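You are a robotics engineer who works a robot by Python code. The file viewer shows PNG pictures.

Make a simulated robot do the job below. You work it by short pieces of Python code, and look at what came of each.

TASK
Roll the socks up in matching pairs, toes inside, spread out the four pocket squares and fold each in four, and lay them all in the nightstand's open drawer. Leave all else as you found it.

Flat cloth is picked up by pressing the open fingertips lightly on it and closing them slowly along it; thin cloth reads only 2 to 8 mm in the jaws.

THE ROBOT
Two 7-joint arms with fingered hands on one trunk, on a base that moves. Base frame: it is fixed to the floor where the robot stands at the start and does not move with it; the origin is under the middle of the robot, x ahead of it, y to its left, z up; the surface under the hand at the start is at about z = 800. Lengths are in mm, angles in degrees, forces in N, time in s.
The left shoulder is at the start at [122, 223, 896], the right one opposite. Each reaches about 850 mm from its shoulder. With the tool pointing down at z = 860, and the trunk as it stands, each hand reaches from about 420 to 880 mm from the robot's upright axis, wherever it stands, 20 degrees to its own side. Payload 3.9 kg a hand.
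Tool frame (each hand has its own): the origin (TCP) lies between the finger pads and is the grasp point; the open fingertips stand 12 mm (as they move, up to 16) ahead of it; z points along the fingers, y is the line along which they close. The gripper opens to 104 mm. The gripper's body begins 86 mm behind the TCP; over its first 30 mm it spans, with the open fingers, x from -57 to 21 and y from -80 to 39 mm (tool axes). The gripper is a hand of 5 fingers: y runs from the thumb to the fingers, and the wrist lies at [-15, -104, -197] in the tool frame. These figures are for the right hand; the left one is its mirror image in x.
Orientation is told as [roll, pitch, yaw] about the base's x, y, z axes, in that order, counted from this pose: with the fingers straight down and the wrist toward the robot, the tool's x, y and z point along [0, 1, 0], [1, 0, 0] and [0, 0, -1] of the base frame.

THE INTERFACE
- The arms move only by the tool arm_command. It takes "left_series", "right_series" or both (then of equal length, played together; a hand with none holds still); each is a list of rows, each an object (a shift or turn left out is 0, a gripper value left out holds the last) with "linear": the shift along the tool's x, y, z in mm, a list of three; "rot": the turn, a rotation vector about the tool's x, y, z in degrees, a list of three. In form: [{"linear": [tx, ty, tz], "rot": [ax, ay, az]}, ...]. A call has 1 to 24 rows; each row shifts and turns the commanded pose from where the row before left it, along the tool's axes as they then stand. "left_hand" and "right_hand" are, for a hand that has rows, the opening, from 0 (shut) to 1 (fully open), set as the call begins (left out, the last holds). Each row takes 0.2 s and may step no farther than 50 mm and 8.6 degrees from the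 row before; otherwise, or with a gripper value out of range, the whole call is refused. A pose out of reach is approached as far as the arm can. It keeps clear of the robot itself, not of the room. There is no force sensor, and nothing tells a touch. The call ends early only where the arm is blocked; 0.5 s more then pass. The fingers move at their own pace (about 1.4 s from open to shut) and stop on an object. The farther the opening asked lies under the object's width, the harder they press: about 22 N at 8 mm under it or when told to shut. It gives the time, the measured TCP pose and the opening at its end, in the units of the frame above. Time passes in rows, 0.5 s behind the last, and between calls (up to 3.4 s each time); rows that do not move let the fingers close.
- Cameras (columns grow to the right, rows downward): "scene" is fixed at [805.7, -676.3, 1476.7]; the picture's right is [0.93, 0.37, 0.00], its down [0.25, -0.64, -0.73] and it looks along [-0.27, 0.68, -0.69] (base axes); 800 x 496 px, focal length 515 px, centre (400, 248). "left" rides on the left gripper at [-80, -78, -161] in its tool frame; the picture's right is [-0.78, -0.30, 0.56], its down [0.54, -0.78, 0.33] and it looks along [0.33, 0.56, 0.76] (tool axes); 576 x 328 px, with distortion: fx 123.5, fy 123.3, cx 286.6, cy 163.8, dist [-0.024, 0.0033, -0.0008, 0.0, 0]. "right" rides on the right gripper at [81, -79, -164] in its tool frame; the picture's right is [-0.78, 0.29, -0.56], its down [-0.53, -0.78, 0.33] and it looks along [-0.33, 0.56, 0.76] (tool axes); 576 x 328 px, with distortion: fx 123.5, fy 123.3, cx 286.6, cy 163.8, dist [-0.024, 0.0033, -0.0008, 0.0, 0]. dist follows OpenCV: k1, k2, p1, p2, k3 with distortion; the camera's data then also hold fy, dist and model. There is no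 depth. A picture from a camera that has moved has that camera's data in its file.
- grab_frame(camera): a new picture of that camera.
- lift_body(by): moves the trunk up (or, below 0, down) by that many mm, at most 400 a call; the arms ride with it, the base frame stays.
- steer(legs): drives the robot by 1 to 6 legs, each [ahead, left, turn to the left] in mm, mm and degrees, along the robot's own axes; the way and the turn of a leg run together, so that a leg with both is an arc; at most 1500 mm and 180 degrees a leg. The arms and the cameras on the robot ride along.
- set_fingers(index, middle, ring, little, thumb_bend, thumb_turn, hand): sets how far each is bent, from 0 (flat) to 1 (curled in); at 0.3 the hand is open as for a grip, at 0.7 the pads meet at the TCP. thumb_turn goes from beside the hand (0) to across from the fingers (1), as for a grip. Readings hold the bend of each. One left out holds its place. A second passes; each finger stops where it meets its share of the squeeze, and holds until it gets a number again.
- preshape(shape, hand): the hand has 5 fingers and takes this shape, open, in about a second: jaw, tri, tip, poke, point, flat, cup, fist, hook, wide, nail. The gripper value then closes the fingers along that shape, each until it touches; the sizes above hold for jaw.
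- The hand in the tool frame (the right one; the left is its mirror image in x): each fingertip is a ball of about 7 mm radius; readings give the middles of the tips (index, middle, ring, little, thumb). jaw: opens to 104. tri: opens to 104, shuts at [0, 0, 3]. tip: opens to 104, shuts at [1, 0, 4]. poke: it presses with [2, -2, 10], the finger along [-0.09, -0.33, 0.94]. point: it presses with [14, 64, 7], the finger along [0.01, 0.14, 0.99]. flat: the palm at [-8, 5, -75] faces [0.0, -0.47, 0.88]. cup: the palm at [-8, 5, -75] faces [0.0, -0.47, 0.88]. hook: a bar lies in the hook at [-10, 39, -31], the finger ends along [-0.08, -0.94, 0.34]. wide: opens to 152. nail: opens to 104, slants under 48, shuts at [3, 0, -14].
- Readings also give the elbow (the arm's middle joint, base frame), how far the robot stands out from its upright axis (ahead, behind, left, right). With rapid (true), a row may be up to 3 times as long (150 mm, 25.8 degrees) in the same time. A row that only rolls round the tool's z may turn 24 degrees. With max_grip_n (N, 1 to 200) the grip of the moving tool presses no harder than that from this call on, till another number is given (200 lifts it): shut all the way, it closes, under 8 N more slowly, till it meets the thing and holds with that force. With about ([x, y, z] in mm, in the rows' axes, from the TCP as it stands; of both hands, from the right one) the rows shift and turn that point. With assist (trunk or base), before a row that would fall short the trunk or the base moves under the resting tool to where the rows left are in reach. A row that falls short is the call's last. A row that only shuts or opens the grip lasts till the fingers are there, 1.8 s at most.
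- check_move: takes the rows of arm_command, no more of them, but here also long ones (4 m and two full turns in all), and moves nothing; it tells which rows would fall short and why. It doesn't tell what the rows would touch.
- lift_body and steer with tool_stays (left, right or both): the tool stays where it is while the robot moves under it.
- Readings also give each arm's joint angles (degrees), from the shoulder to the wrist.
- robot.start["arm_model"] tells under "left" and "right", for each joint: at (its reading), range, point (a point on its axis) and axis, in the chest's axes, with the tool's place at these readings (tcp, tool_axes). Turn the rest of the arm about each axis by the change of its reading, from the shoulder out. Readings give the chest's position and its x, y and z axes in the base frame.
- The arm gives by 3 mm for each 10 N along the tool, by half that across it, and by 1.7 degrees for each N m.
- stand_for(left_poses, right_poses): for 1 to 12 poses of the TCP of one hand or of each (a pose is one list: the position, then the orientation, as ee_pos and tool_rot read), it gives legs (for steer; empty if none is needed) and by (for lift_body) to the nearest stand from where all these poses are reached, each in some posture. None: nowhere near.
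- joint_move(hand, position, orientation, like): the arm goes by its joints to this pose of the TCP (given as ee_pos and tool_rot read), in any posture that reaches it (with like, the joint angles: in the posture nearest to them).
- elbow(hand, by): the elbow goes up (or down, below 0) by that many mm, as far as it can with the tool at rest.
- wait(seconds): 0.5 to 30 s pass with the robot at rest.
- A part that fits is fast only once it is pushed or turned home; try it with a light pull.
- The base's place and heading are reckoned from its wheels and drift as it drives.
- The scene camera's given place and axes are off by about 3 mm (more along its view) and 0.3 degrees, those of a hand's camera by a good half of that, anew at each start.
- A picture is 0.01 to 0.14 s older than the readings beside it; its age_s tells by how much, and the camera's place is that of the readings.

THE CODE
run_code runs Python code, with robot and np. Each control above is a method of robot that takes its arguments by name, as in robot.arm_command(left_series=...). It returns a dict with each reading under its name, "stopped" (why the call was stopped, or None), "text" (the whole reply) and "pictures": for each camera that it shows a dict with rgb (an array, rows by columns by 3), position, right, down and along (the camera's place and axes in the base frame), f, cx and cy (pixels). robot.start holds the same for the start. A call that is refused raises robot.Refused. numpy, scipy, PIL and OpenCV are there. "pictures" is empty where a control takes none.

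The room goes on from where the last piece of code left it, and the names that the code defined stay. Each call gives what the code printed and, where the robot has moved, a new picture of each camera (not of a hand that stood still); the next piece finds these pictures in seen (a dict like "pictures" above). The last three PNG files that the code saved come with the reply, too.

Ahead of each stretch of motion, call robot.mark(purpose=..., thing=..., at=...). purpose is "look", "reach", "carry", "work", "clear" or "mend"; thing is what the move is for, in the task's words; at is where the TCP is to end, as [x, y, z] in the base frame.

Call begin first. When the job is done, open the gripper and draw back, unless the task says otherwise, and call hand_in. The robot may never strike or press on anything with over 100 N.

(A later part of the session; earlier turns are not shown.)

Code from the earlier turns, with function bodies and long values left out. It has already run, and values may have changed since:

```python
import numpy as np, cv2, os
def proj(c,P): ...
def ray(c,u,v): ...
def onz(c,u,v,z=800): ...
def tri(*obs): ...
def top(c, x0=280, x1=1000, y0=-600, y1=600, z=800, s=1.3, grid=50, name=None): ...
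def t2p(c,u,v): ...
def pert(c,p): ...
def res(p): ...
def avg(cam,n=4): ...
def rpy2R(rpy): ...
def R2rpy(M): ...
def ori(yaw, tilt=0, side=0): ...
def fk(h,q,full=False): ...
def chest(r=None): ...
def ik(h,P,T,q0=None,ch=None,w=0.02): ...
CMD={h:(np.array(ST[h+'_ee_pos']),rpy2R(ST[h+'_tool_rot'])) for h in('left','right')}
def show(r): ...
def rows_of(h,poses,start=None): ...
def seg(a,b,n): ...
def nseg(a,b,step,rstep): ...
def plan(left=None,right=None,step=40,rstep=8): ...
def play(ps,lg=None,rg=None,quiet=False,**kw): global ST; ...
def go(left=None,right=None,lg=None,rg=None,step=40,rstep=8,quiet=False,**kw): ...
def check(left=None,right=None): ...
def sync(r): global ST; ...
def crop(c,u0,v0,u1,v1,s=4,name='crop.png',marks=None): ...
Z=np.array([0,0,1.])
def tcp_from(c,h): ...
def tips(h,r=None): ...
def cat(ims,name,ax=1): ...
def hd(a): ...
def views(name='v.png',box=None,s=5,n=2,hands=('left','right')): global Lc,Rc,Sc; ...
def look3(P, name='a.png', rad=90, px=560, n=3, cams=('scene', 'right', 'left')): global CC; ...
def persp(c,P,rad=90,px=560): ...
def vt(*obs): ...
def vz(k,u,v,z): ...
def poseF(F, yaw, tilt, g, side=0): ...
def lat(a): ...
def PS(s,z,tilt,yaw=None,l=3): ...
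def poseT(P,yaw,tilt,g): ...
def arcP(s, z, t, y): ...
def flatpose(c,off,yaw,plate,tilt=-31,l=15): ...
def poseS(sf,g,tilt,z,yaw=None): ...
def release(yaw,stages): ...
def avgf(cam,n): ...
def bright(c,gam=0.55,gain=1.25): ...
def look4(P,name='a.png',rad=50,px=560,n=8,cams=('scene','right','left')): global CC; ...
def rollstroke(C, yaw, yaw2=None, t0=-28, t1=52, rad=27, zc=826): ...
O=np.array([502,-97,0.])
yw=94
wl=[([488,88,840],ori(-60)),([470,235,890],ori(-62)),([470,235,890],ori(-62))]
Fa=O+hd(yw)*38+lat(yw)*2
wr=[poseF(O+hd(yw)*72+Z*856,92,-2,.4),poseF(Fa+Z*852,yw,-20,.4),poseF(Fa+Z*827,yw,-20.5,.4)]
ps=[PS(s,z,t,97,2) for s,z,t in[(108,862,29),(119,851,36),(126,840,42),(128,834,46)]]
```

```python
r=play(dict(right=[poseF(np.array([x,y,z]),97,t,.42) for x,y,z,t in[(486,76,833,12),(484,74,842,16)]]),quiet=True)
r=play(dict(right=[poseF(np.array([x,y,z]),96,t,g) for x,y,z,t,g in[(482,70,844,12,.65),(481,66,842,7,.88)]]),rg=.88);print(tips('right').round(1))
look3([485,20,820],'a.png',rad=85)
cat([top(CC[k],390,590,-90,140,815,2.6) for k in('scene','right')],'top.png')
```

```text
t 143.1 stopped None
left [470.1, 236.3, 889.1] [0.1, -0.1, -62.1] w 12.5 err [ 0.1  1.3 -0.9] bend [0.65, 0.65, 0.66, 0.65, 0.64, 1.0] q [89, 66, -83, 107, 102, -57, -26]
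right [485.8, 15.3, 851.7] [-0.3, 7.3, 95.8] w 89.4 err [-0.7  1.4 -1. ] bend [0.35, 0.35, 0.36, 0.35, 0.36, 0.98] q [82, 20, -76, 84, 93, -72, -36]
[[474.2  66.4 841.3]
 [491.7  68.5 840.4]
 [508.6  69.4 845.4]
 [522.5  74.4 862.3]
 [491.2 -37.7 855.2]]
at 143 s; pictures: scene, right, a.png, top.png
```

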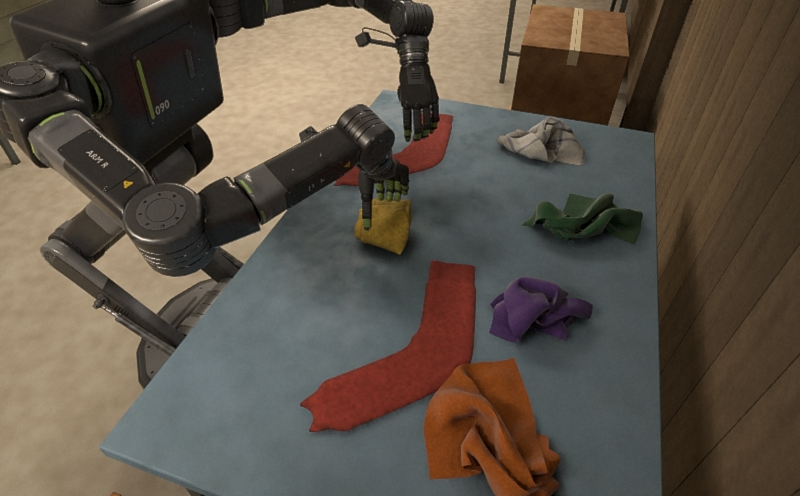

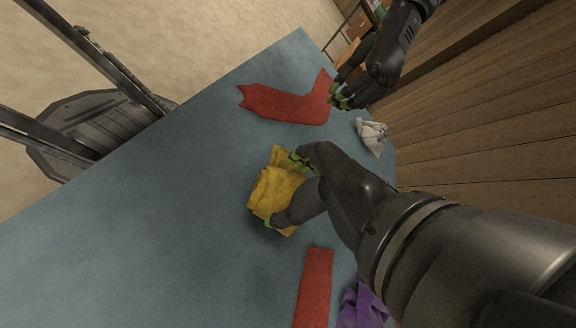

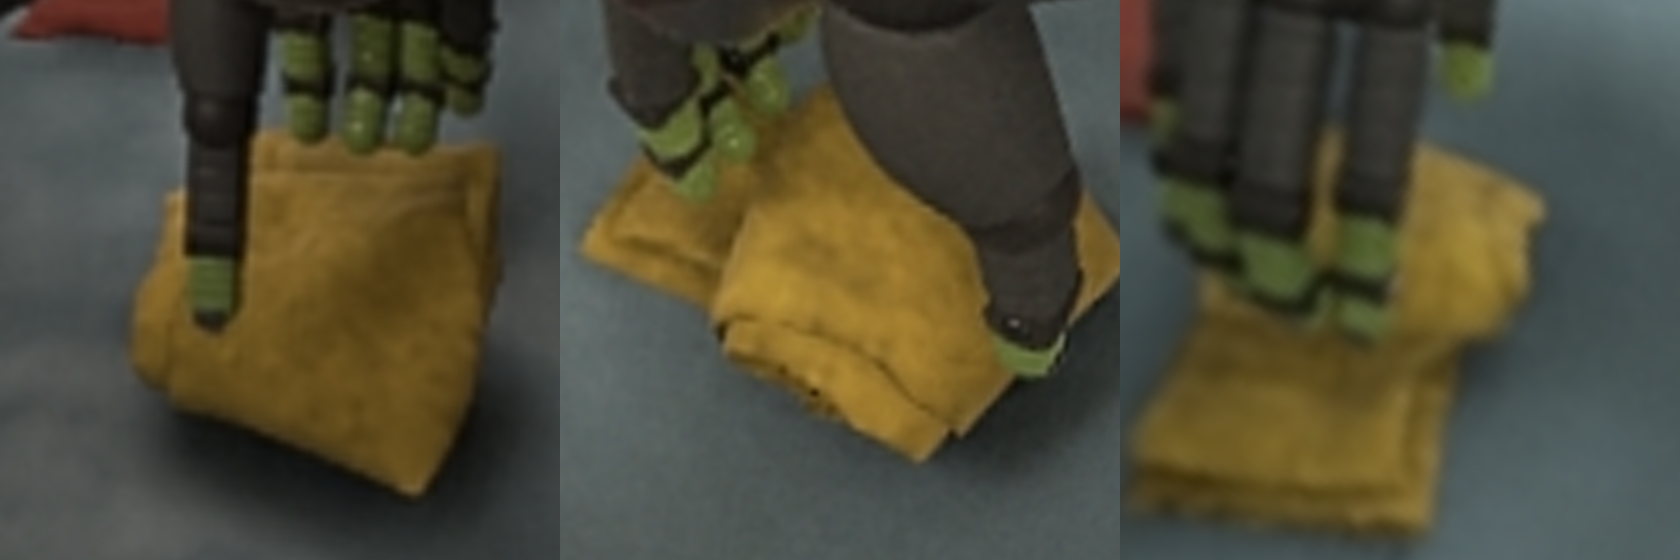

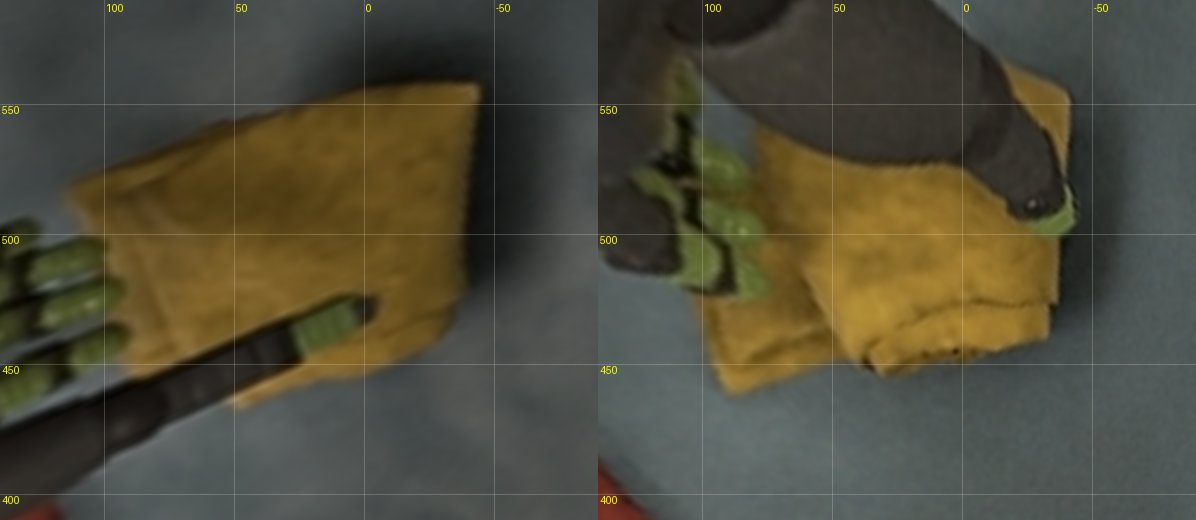

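```python
PIN=np.array([456,74,0.])
TLp=ori(-15,-24)
def poseFL(F,T,g):
    d=15+104*g
    return (np.asarray(F,float)-T@np.array([0,d/2,4.2]),T)
wl=[poseFL(PIN+[-12,25,865],ori(-22,-20),0.02),poseFL(PIN+Z*835,TLp,0.02),poseFL(PIN+Z*816,TLp,0.02)]
yw=99;O=np.array([505,-49,0.]) # thumb place
wr=[poseF(np.array([486,68,845]),yw,-1,1),poseF(np.array([486,68,832]),yw,-4,1),poseF(np.array([486,68,816]),yw,-4.6,1)]
print(ik('left',*wl[-1]))
check(left=wl,right=wr)
```

```text
(array([ 41.,  40., -64., 132.,  -3., -74.,  63.]), 0.0, 0.0, array([199., 421., 890.]))
every row is in reach
left fingertips at the last pose, as now bent (base frame): [[458.0, 68.0, 817.0], [463.0, 84.0, 817.0], [466.0, 100.0, 821.0], [466.0, 116.0, 833.0], [436.0, 80.0, 807.0]]
right fingertips at the last pose, as now bent (base frame): [[481.0, 62.0, 815.0], [498.0, 64.0, 815.0], [515.0, 66.0, 819.0], [530.0, 67.0, 836.0], [503.0, -42.0, 807.0]]
at 143 s; pictures: scene
```

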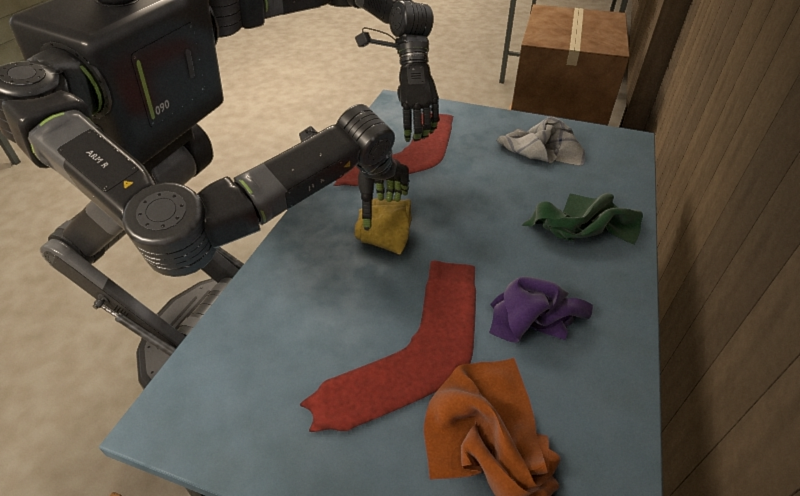

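```python
r=robot.preshape(shape='poke',hand='left');ST=r;print(r['left_fingertips'])
PIN=np.array([460,81,0.])
TLp=ori(-30,-24)
def poke(P,T): return (np.asarray(P,float)-T@np.array([-2,-0.5,3.5]),T)   # P = centre of the finger tip
wl=[poke(PIN+[-12,22,865],ori(-35,-20)),poke(PIN+Z*835,TLp),poke(PIN+Z*814,TLp)]
r=go(left=wl,right=wr,rg=1.0,step=[30,13,7]);print(tips('left').round(1),tips('right').round(1))
look3([485,40,820],'a.png',rad=95)
```

```text
[[-2.7, -5.2, 1.2], [8.7, -4.8, -42.7], [25.7, -7.7, -48.4], [38.5, -7.7, -55.9], [-16.3, 5.2, -36.1]]
t 147.4 stopped None
left [460.5, 83.3, 816.6] [0.0, -24.2, -30.3] w 0.0 err [ 0.3  0.1 -0.8] bend [0.71, 0.93, 0.95, 0.96, 1.0, 1.0] q [60, 52, -81, 128, 8, -50, 66]
right [495.3, 10.0, 814.3] [0.1, -4.2, 98.9] w 96.7 err [-0.   0.9 -1.1] bend [0.31, 0.3, 0.3, 0.31, 0.33, 0.97] q [74, 23, -72, 80, 100, -67, -52]
[[460.7  79.6 813.9]
 [444.5 102.8 857.8]
 [448.3 119.4 864.1]
 [449.3 133.  869.3]
 [440.1  88.6 852.9]] [[480.2  66.4 814.6]
 [496.4  70.7 814.4]
 [514.1  73.3 819.2]
 [528.6  71.4 837.3]
 [504.7 -49.  807.7]]
at 149 s; pictures: scene, right, left, a.png
```

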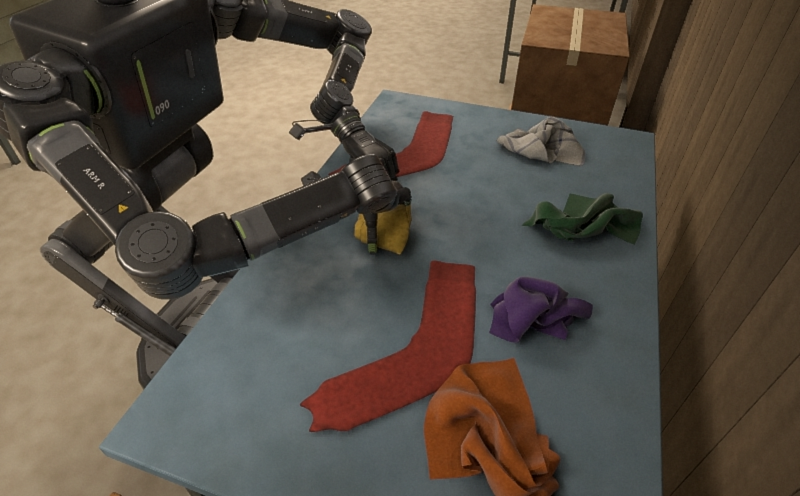

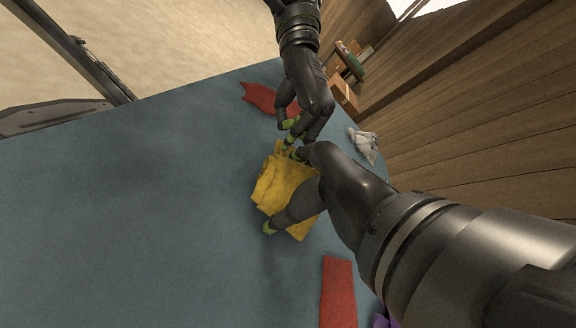

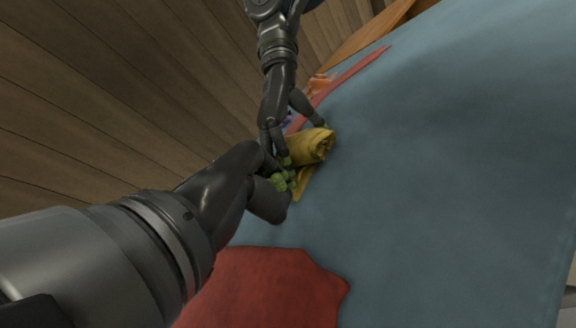

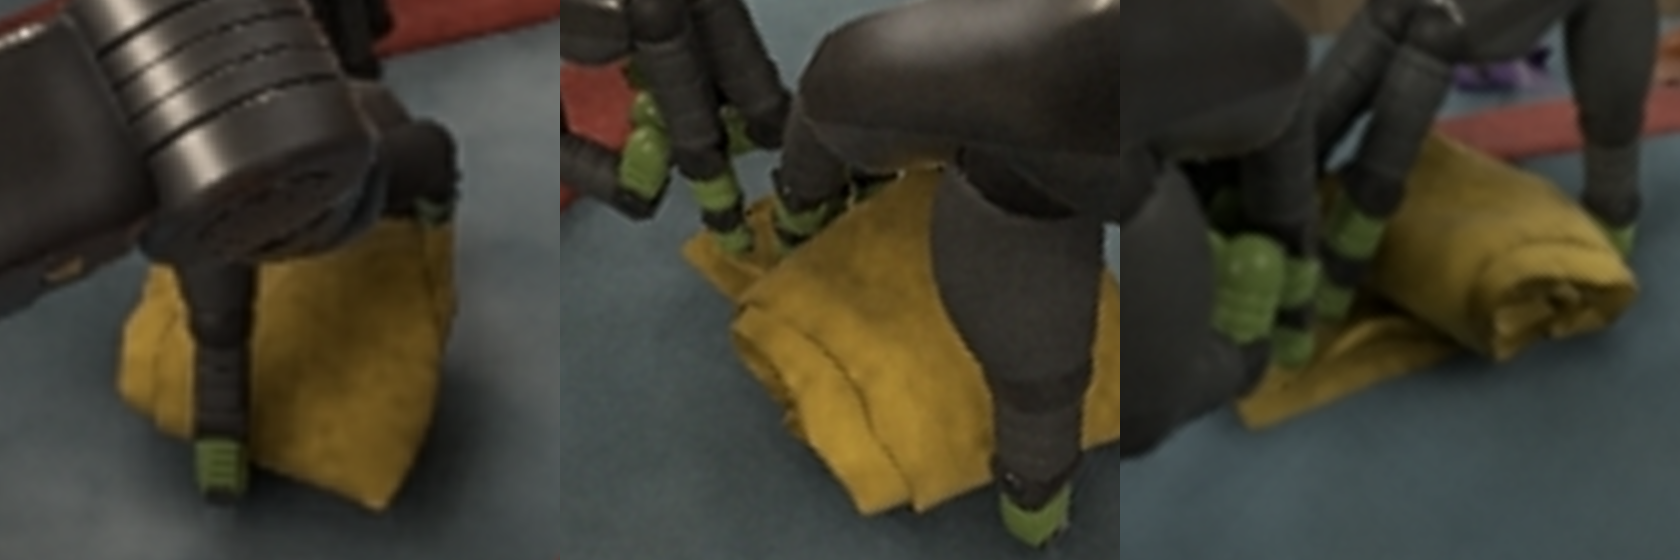

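```python
r=go(left=[poke(PIN+Z*809.5,TLp)],step=3,quiet=True);print(tips('left')[0].round(1),np.array(r['left_ee_pos'])-CMD['left'][0])
O=np.array([505,-49,0.]);yw=99
def poseS(sf,g,tilt,z,yaw=None): 
    return poseF(O+hd(yw)*sf+Z*z,yw if yaw is None else yaw,tilt,g)
r=go(right=[poseS(105,1,-4.4,816.5)],step=7,quiet=True)
r=play(dict(right=seg(CMD['right'],poseS(74,.68,-6,817),4)),rg=.68,max_grip_n=7,quiet=True)
r=play(dict(right=seg(CMD['right'],poseS(48,.44,-8,817.5),4)),rg=.44,max_grip_n=7);print(tips('right').round(1))
look3([500,-20,822],'a.png',rad=85)
```

```text
[460.1  80.1 809.8] [-0.26272186  0.58454643 -0.40077742]
t 154.8 stopped None
left [460.1, 83.8, 812.5] [0.0, -24.2, -30.2] w 0.0 err [-0.1  0.6 -0.4] bend [0.72, 0.93, 0.95, 0.96, 1.0, 1.0] q [59, 52, -81, 128, 7, -49, 66]
right [501.8, -31.5, 816.6] [0.0, -7.6, 98.9] w 34.6 err [-0.5  0.4 -0.8] bend [0.56, 0.54, 0.59, 0.59, 0.58, 1.0] q [71, 28, -68, 80, 104, -68, -58]
[[492.1  -8.3 815.8]
 [508.2  -1.9 816.4]
 [526.6  -5.3 819.3]
 [541.   -3.4 831.9]
 [505.3 -53.8 810.6]]
at 156 s; pictures: scene, right, left, a.png
```

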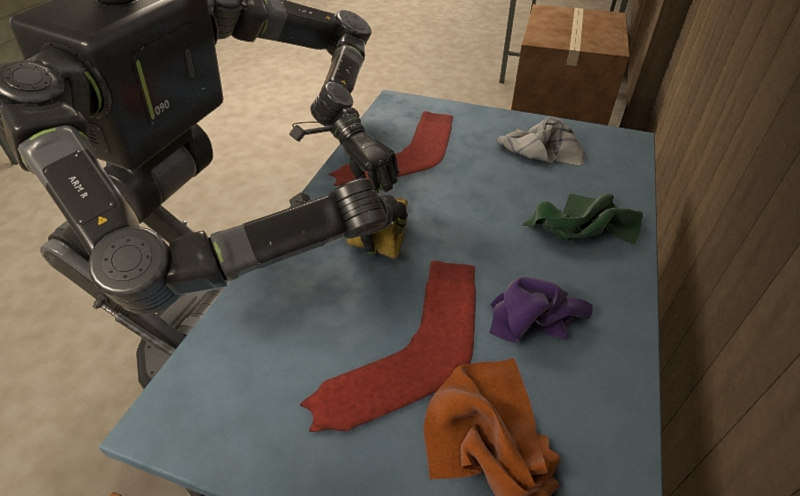

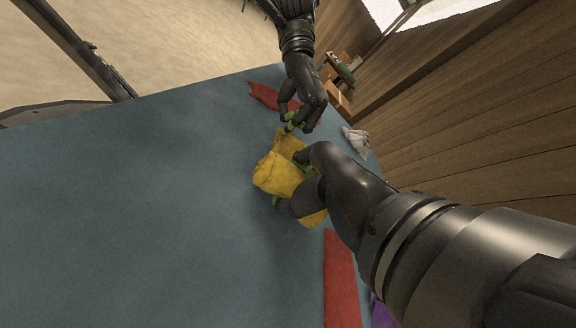

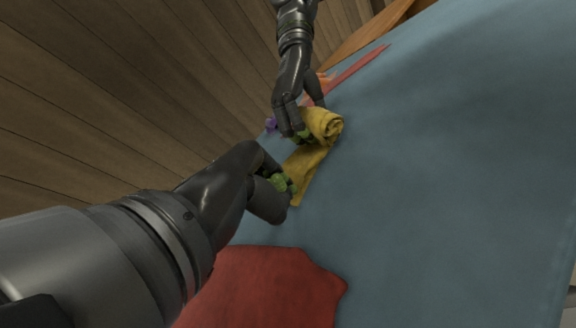

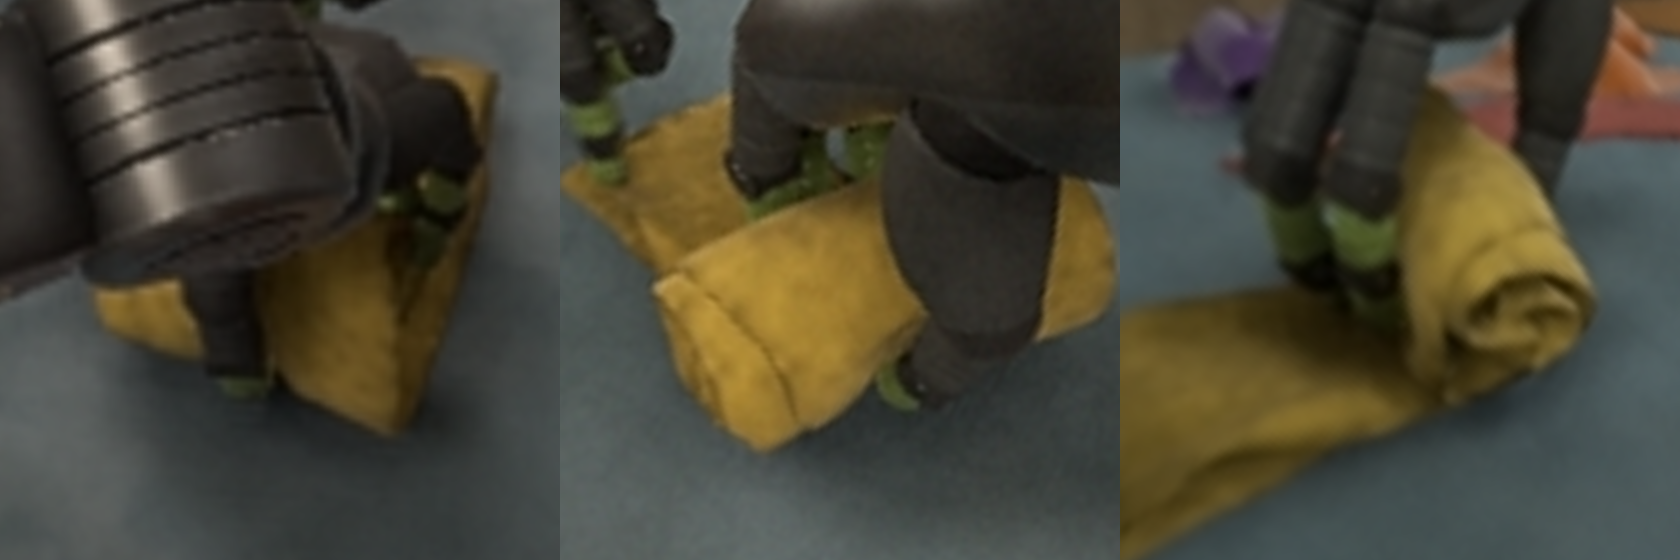

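```python
th0=np.array([502,-57,0.])
pr=[poseT(th0+Z*z,99,t,.44) for z,t in[(809,-14),(809,-21),(809.5,-28)]]
pl=[poke(PIN+Z*816,TLp),poke(PIN+[-3,6,832],TLp),poke(PIN+[-8,22,850],TLp)]
r=play(dict(right=pr,left=pl),quiet=True)
r=go(left=[([455,240,885],ori(-50,-8))],step=30,quiet=True)
def rollstroke2(C,yaw,yaw2=None,t0=-28,t1=50,R=26,zc=828,g=0.15,extra=6):
    yaw2=yaw if yaw2 is None else yaw2
    C=np.array([C[0],C[1],0.])
    ps=[(C+Z*(zc+d),ori(yaw,t0)) for d in(0,1,2)]
    n=int(np.ceil((t1-t0)/8))
    for k in range(1,n+1):
        t=t0+(t1-t0)*k/n;y=yaw+(yaw2-yaw)*k/n
        s=R*np.radians(t-t0)+extra*k/n
        ps.append((C+hd((yaw+y)/2)*s+Z*(zc+4+4*np.sin(np.pi*k/n)),ori(y,t)))
    return play(dict(right=ps),rg=g,max_grip_n=7)
C=CMD['right'][0].copy();print(C)
r=rollstroke2(C,99,101);print(tips('right').round(1))
look3(C*[1,1,0]+hd(100)*40+Z*822,'b.png',rad=85)
```

```text
[498.02413466 -31.89737421 826.41138886]
t 162.4 stopped None
left [455.4, 240.9, 883.8] [-0.1, -8.2, -49.9] w 0.0 err [ 0.4  0.9 -1.2] bend [0.71, 0.93, 0.95, 0.96, 1.0, 1.0] q [89, 75, -88, 117, 95, -42, -12]
right [490.2, 10.2, 831.6] [-0.1, 50.2, 100.6] w 18.5 err [-0.6  1.3 -0.4] bend [0.66, 0.64, 0.66, 0.66, 0.64, 1.0] q [91, -4, -95, 66, 81, -95, -31]
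[[483.3  15.4 818.6]
 [499.5  19.9 817.3]
 [515.1  22.8 820.3]
 [529.2  36.6 828.7]
 [491.6   3.  839.2]]
at 163 s; pictures: scene, right, left, b.png
```

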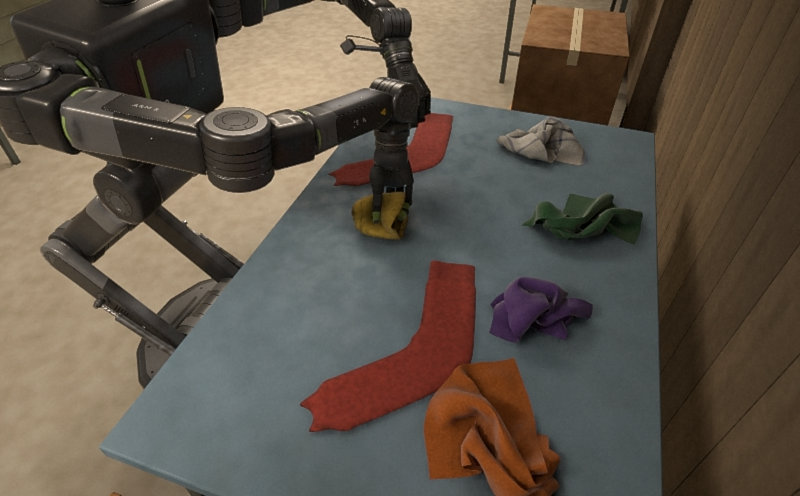

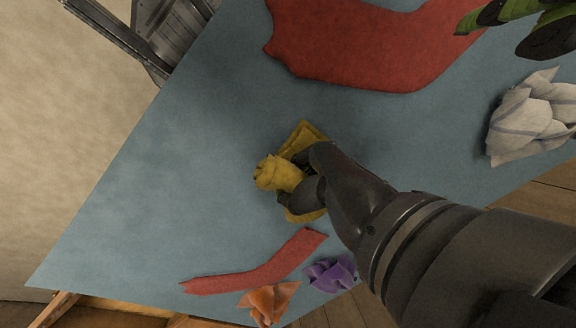

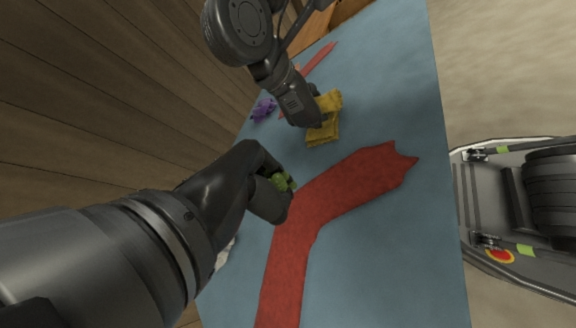

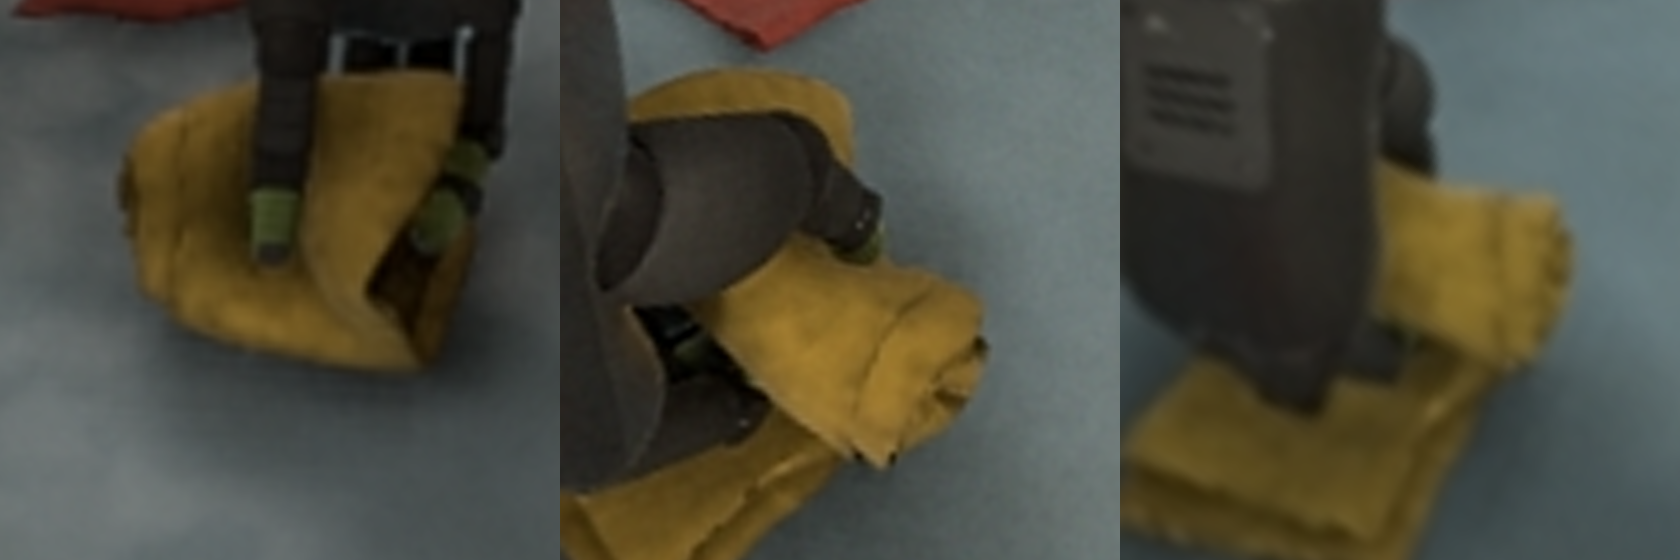

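```python
release(101,[(.26,[(3,847,42,.22),(6,847,34,.26),(9,845,27,.26)]),(.42,[(11,844,20,.36),(12,842,14,.42),(12,840,10,.42)])])
look3([487,30,822],'b.png',rad=85)
Fn=tips('right')[:2].mean(0)*[1,1,0]+lat(101)*2.5
r=play(dict(right=[poseF(Fn+Z*z,101,t,.42) for z,t in[(834,16),(838,22)]]),quiet=True)
r=play(dict(right=[poseF(Fn+Z*z,101,t,g) for z,t,g in[(840,17,.62),(840,12,.8)]]),rg=.8);print(tips('right').round(1))
look3([487,30,822],'a.png',rad=85)
cat([top(CC[k],390,590,-70,160,820,2.6) for k in('scene','right')],'top.png')
```

```text
t 164.9 stopped None
left [455.4, 240.7, 883.9] [-0.1, -8.2, -50.0] w 0.0 err [ 0.4  0.7 -1.1] bend [0.71, 0.93, 0.95, 0.96, 1.0, 1.0] q [89, 75, -88, 117, 95, -42, -13]
right [483.0, 44.6, 836.9] [0.2, 10.3, 100.9] w 41.6 err [-0.6  1.  -1. ] bend [0.53, 0.53, 0.53, 0.54, 0.54, 1.0] q [82, 13, -78, 79, 91, -75, -39]
[[471.5  71.4 828.4]
 [488.5  73.9 827.2]
 [503.2  78.4 831.8]
 [519.6  85.2 842.7]
 [488.6  15.  839.1]]
t 166.9 stopped None
left [455.3, 241.0, 883.9] [-0.1, -8.2, -50.0] w 0.0 err [ 0.3  1.  -1.1] bend [0.71, 0.93, 0.95, 0.96, 1.0, 1.0] q [89, 75, -88, 117, 95, -42, -13]
right [485.7, 27.7, 853.8] [-0.1, 12.1, 100.9] w 84.8 err [-0.9  1.8 -0.5] bend [0.38, 0.38, 0.38, 0.39, 0.37, 0.99] q [84, 15, -78, 80, 93, -77, -39]
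[[471.   72.  839.7]
 [486.9  75.8 839.9]
 [503.1  79.7 843.2]
 [518.2  86.5 857.7]
 [494.7 -19.8 861.5]]
at 167 s; pictures: scene, right, b.png, a.png, top.png
```

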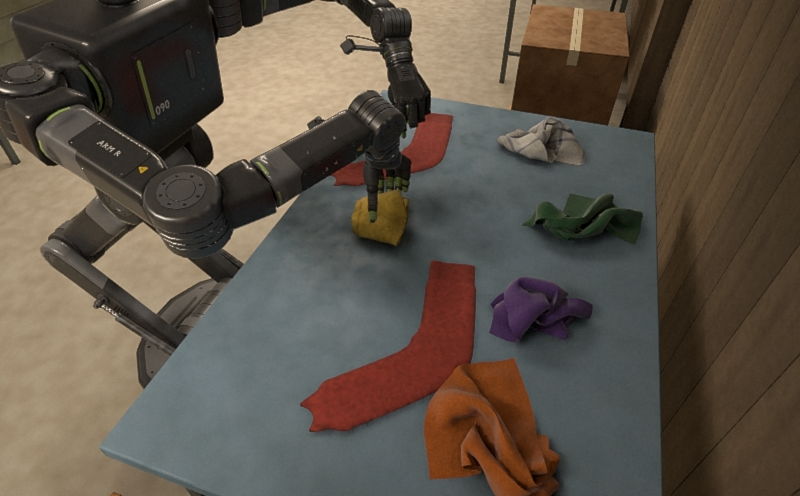

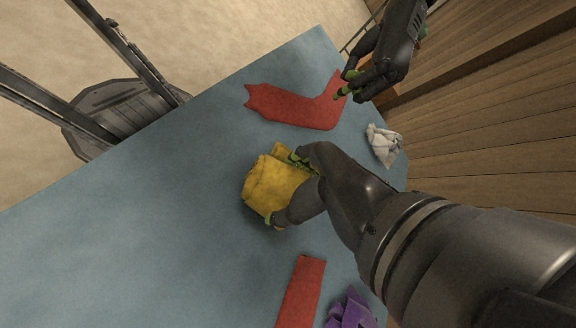

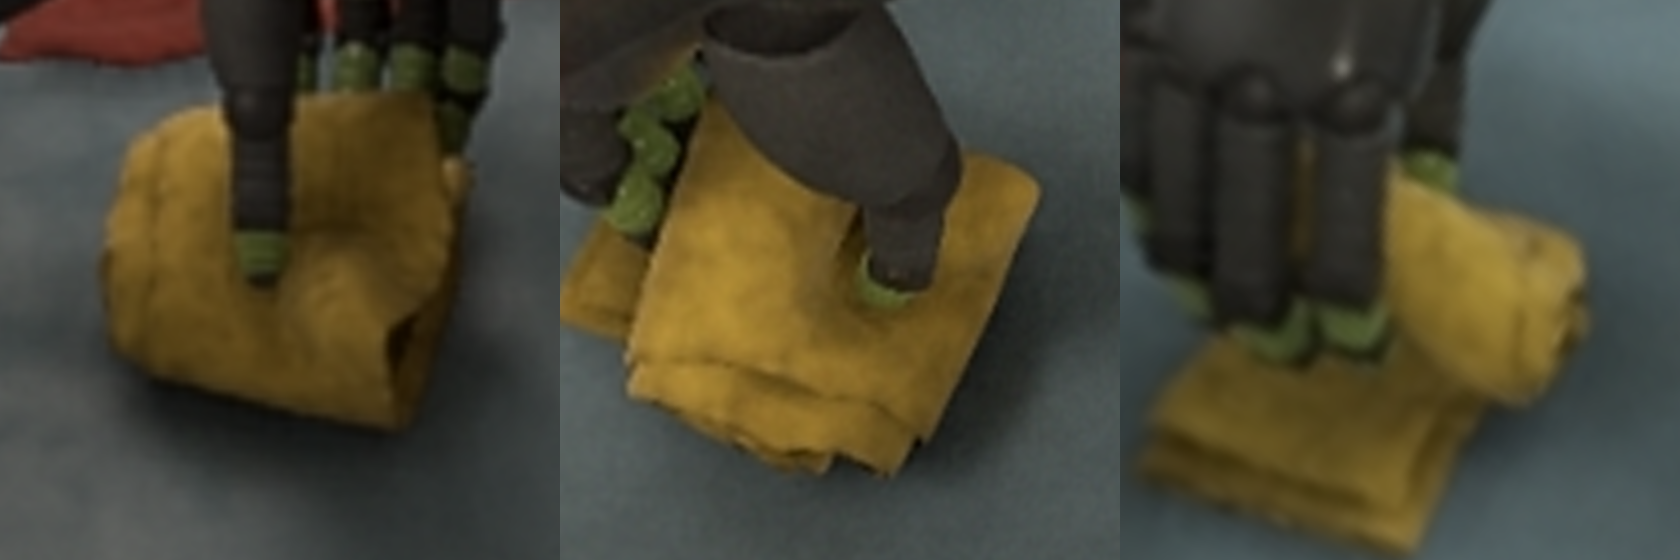

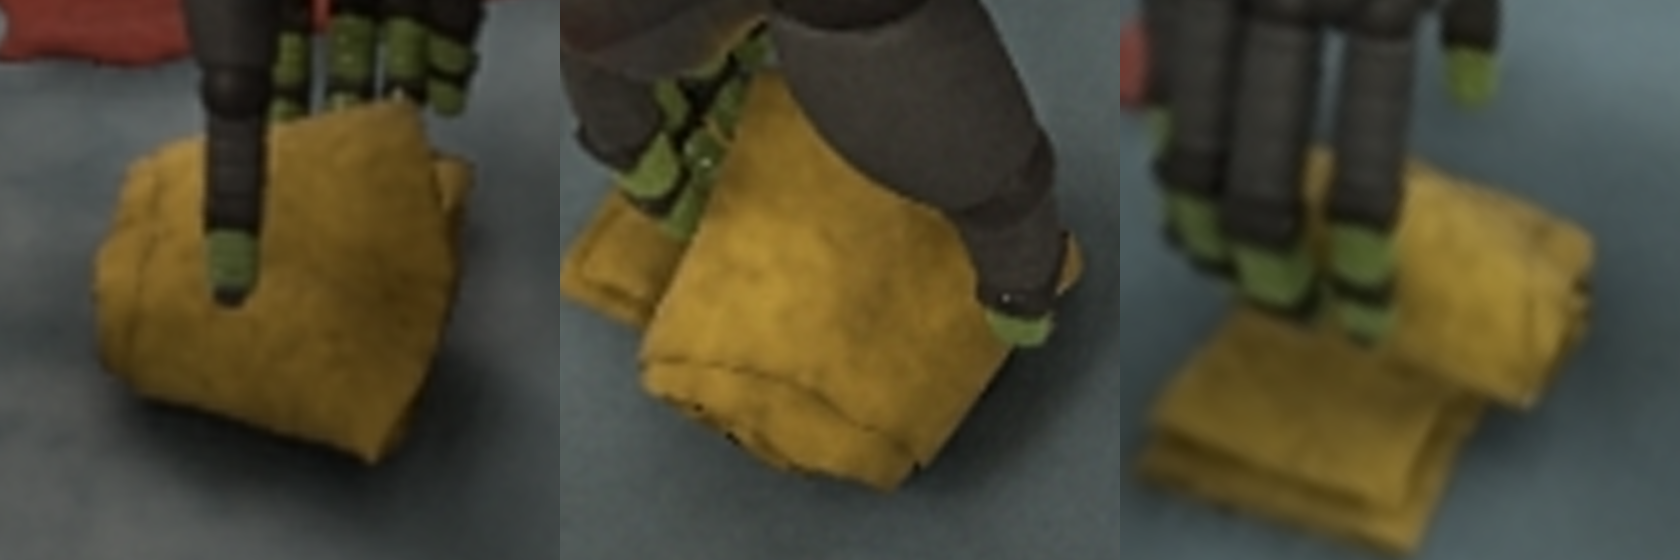

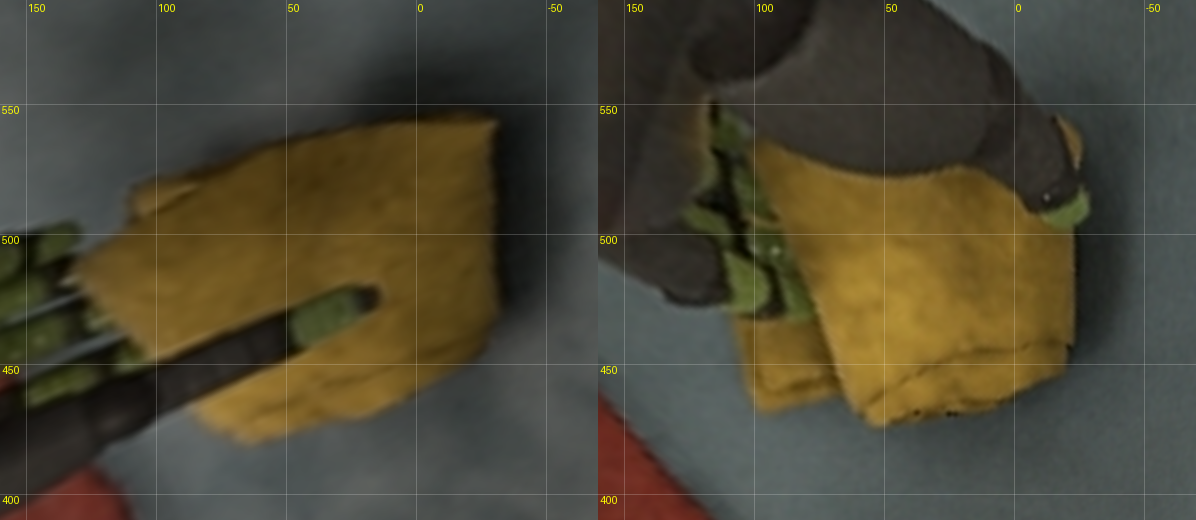

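```python
O=np.array([495,-35,0.]);yw=100
r=go(right=[poseT(O+Z*845,yw,2,.9),poseT(O+Z*809,yw,-12,.9)],rg=.9,step=12,rstep=6,quiet=True);print(tips('right').round(1))
ps=[PS(s,z,t,None,0) for s,z,t in[(53,823,-15),(53,825,-18),(53,827,-20),(53,828,-22),(54,829,-22),(55,830,-20),(57,832,-13),(60,834,-5),(64,836,3),(68,837,11),(72,837,19),(76,837,27),(80,836,35),(84,835,43),(88,834,50)]]
check(right=[ps[-1]])
r=play(dict(right=ps),rg=.15,max_grip_n=7);print(tips('right').round(1))
look3([480,55,822],'b.png',rad=85)
```

```text
[[470.6  68.2 829.8]
 [487.5  72.6 830.2]
 [505.4  74.9 834. ]
 [519.6  74.3 850.8]
 [494.8 -33.8 808.8]]
every row is in reach
right fingertips at the last pose, as now bent (base frame): [[468.0, 82.0, 790.0], [485.0, 86.0, 789.0], [501.0, 92.0, 792.0], [514.0, 107.0, 803.0], [486.0, 16.0, 873.0]]
t 172.0 stopped None
left [455.4, 241.0, 883.8] [-0.1, -8.2, -49.9] w 0.0 err [ 0.4  1.  -1.2] bend [0.71, 0.93, 0.95, 0.96, 1.0, 1.0] q [89, 75, -88, 117, 95, -42, -12]
right [479.7, 52.9, 833.3] [-0.1, 50.5, 100.0] w 8.9 err [-0.   1.2 -0.7] bend [0.68, 0.69, 0.71, 0.71, 0.61, 1.0] q [92, -11, -96, 58, 82, -95, -30]
[[473.2  54.5 823.3]
 [489.5  56.4 824.6]
 [507.6  58.  831. ]
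 [519.1  71.8 837.5]
 [482.3  38.7 846.6]]
at 172 s; pictures: scene, right, b.png
```

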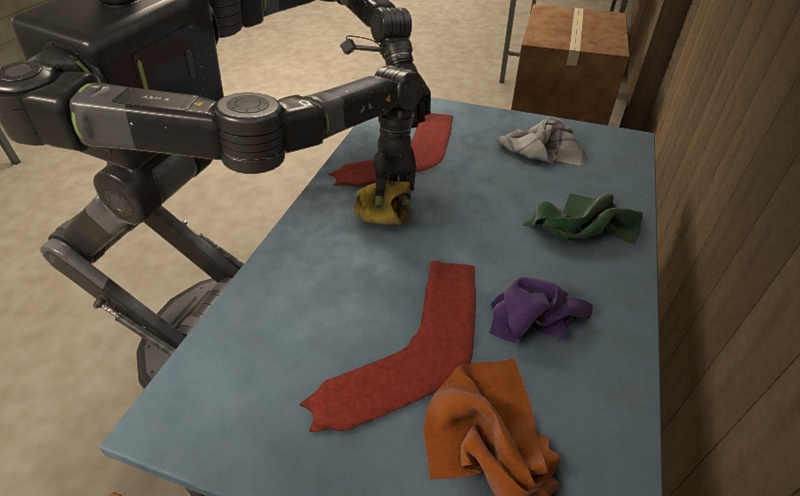

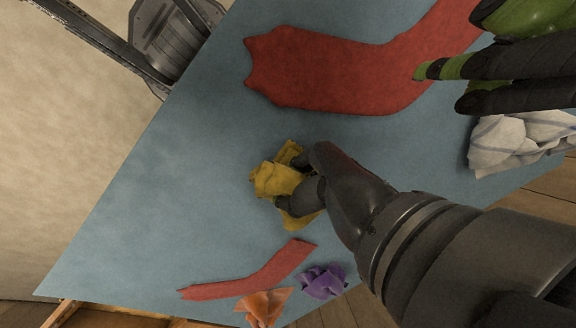

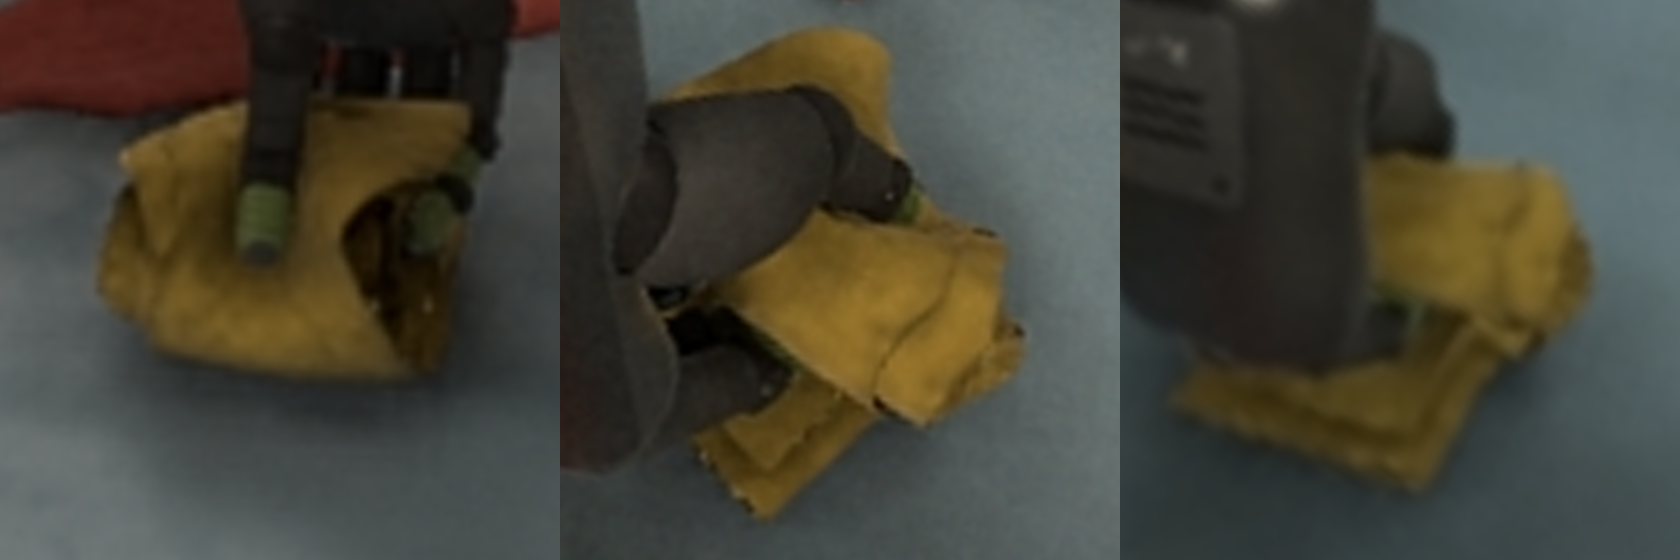

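```python
robot.mark(purpose='clear',thing='yellow socks',at=[470,70,900])
release(101,[(.26,[(4,849,42,.22),(8,848,34,.26),(12,846,27,.26)]),(.55,[(15,845,19,.45),(17,843,13,.55),(18,841,9,.55)])])
P,T=CMD['right']
r=go(right=[(P+Z*22+hd(101)*5,ori(101,9)),(P+Z*70,ori(92,0))],step=[9,20])
look3([478,70,822],'a.png',rad=85)
cat([top(CC[k],390,590,-30,200,820,2.6) for k in('scene','right')],'top.png')
```

```text
t 175.1 stopped None
left [455.4, 240.8, 883.9] [-0.1, -8.2, -50.0] w 0.0 err [ 0.4  0.8 -1.1] bend [0.71, 0.93, 0.95, 0.96, 1.0, 1.0] q [89, 75, -88, 117, 95, -42, -12]
right [471.7, 92.3, 838.0] [0.2, 9.0, 100.9] w 56.1 err [-0.3  0.5 -0.3] bend [0.48, 0.48, 0.48, 0.48, 0.5, 1.0] q [82, 7, -78, 76, 91, -73, -36]
[[459.1 125.5 828.3]
 [475.9 128.2 828.1]
 [492.7 131.9 831.9]
 [507.  138.7 844.7]
 [478.8  57.  839.8]]
t 177.7 stopped None
left [455.4, 241.0, 883.8] [-0.1, -8.2, -49.9] w 0.0 err [ 0.4  1.  -1.2] bend [0.71, 0.93, 0.95, 0.96, 1.0, 1.0] q [89, 75, -88, 117, 95, -42, -13]
right [471.6, 92.8, 907.4] [-0.3, 0.4, 91.9] w 56.4 err [-0.4  1.  -0.9] bend [0.48, 0.48, 0.48, 0.48, 0.5, 1.0] q [85, 13, -73, 84, 92, -69, -25]
at 178 s; pictures: scene, right, a.png, top.png
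```

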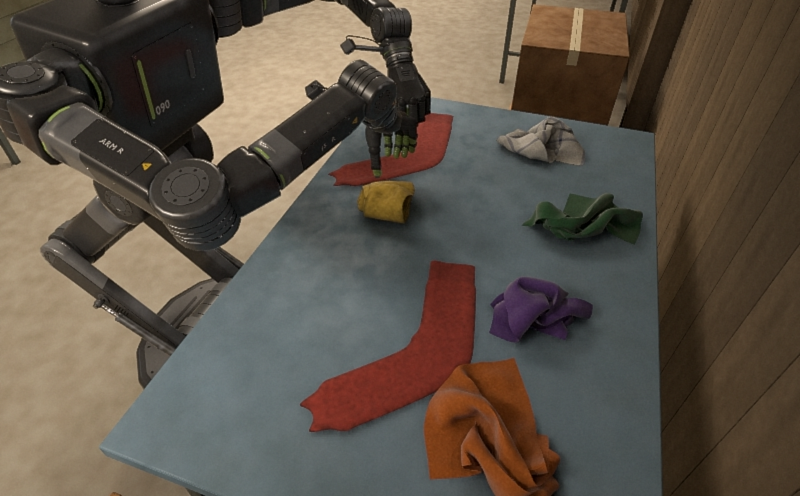

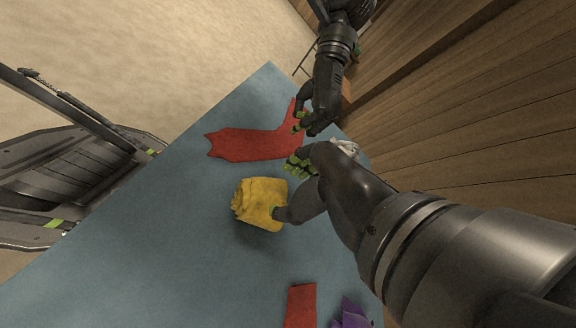

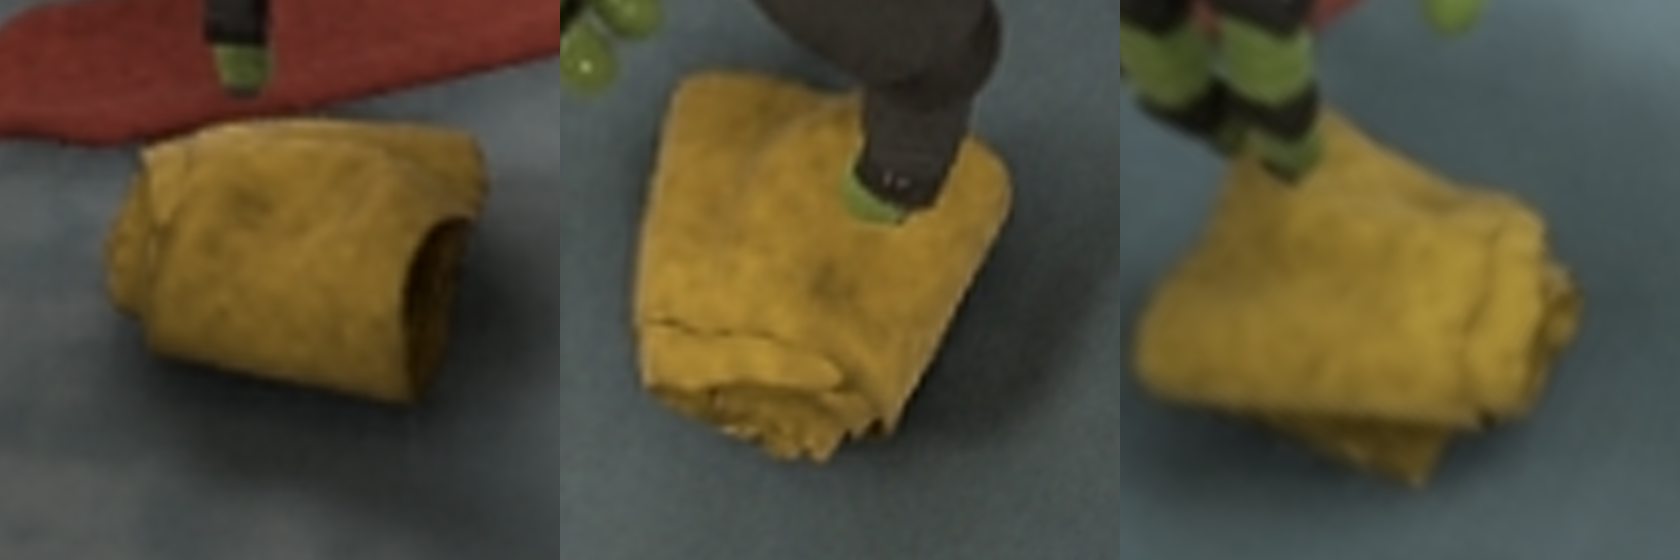

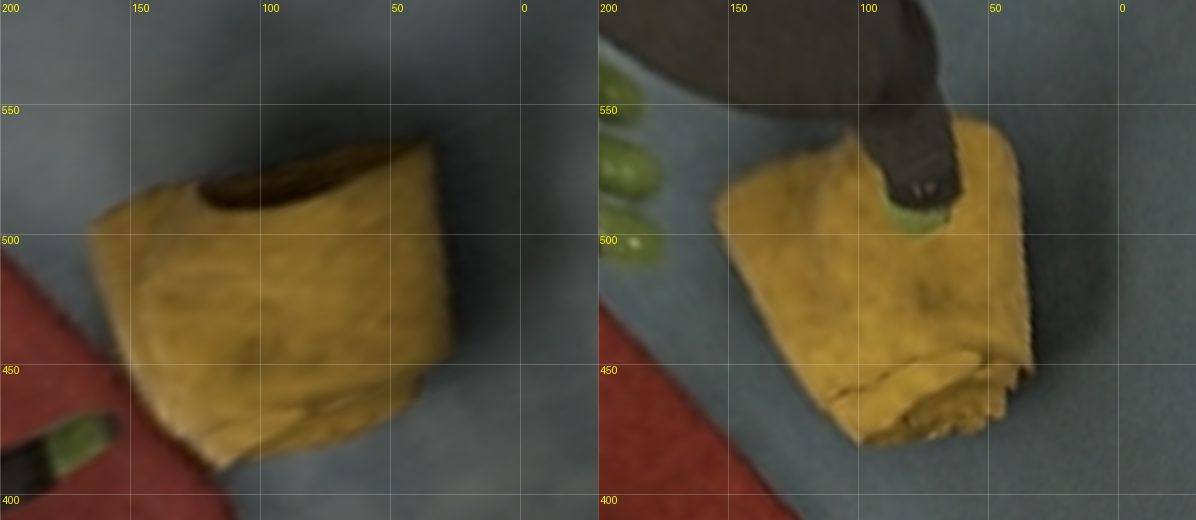

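```python
Sc=avg('scene',4);Lc=avg('left',3);Rc=avg('right',3)
cat([top(c,290,560,80,520,805,1.8) for c in(Lc,Rc)],'a.png')
cat([top(Sc,290,560,80,520,805,1.8),top(Sc,500,770,-430,10,805,1.8)],'b.png')
for h,P,T in [('left',[462,425,815],ori(5)),('right',[355,153,815],ori(43)),('left',[530,-85,815],ori(8)),('right',[440,-360,815],ori(43))]: print(h,P,ik(h,P,T))
print(ST['stands out'],ST['chest position'],ST['robot x, y, heading'])
```

```text
left [462, 425, 815] (array([ 82.,  85., -91., 112.,  57., -47.,  46.]), 0.0, 0.0, array([  88.,  550., 1086.]))
right [355, 153, 815] (array([ 63.,   3., -78., 110.,  31., -87.,  51.]), 0.0, 0.0, array([ 316., -218.,  923.]))
left [530, -85, 815] (array([ 86.,   1., -94.,  82.,  44., -86.,  93.]), 0.0, 0.0, array([ 362.,  210., 1042.]))
right [440, -360, 815] (array([ 72.,  83., -79., 106., 100., -43., -28.]), 0.0, 0.0, array([  96., -543., 1079.]))
[540.0, 410.0, 600.0, 350.0] [2.6, 1.9, 1103.9] [0.6, 0.7, 0.0]
at 178 s; pictures: a.png, b.png
```

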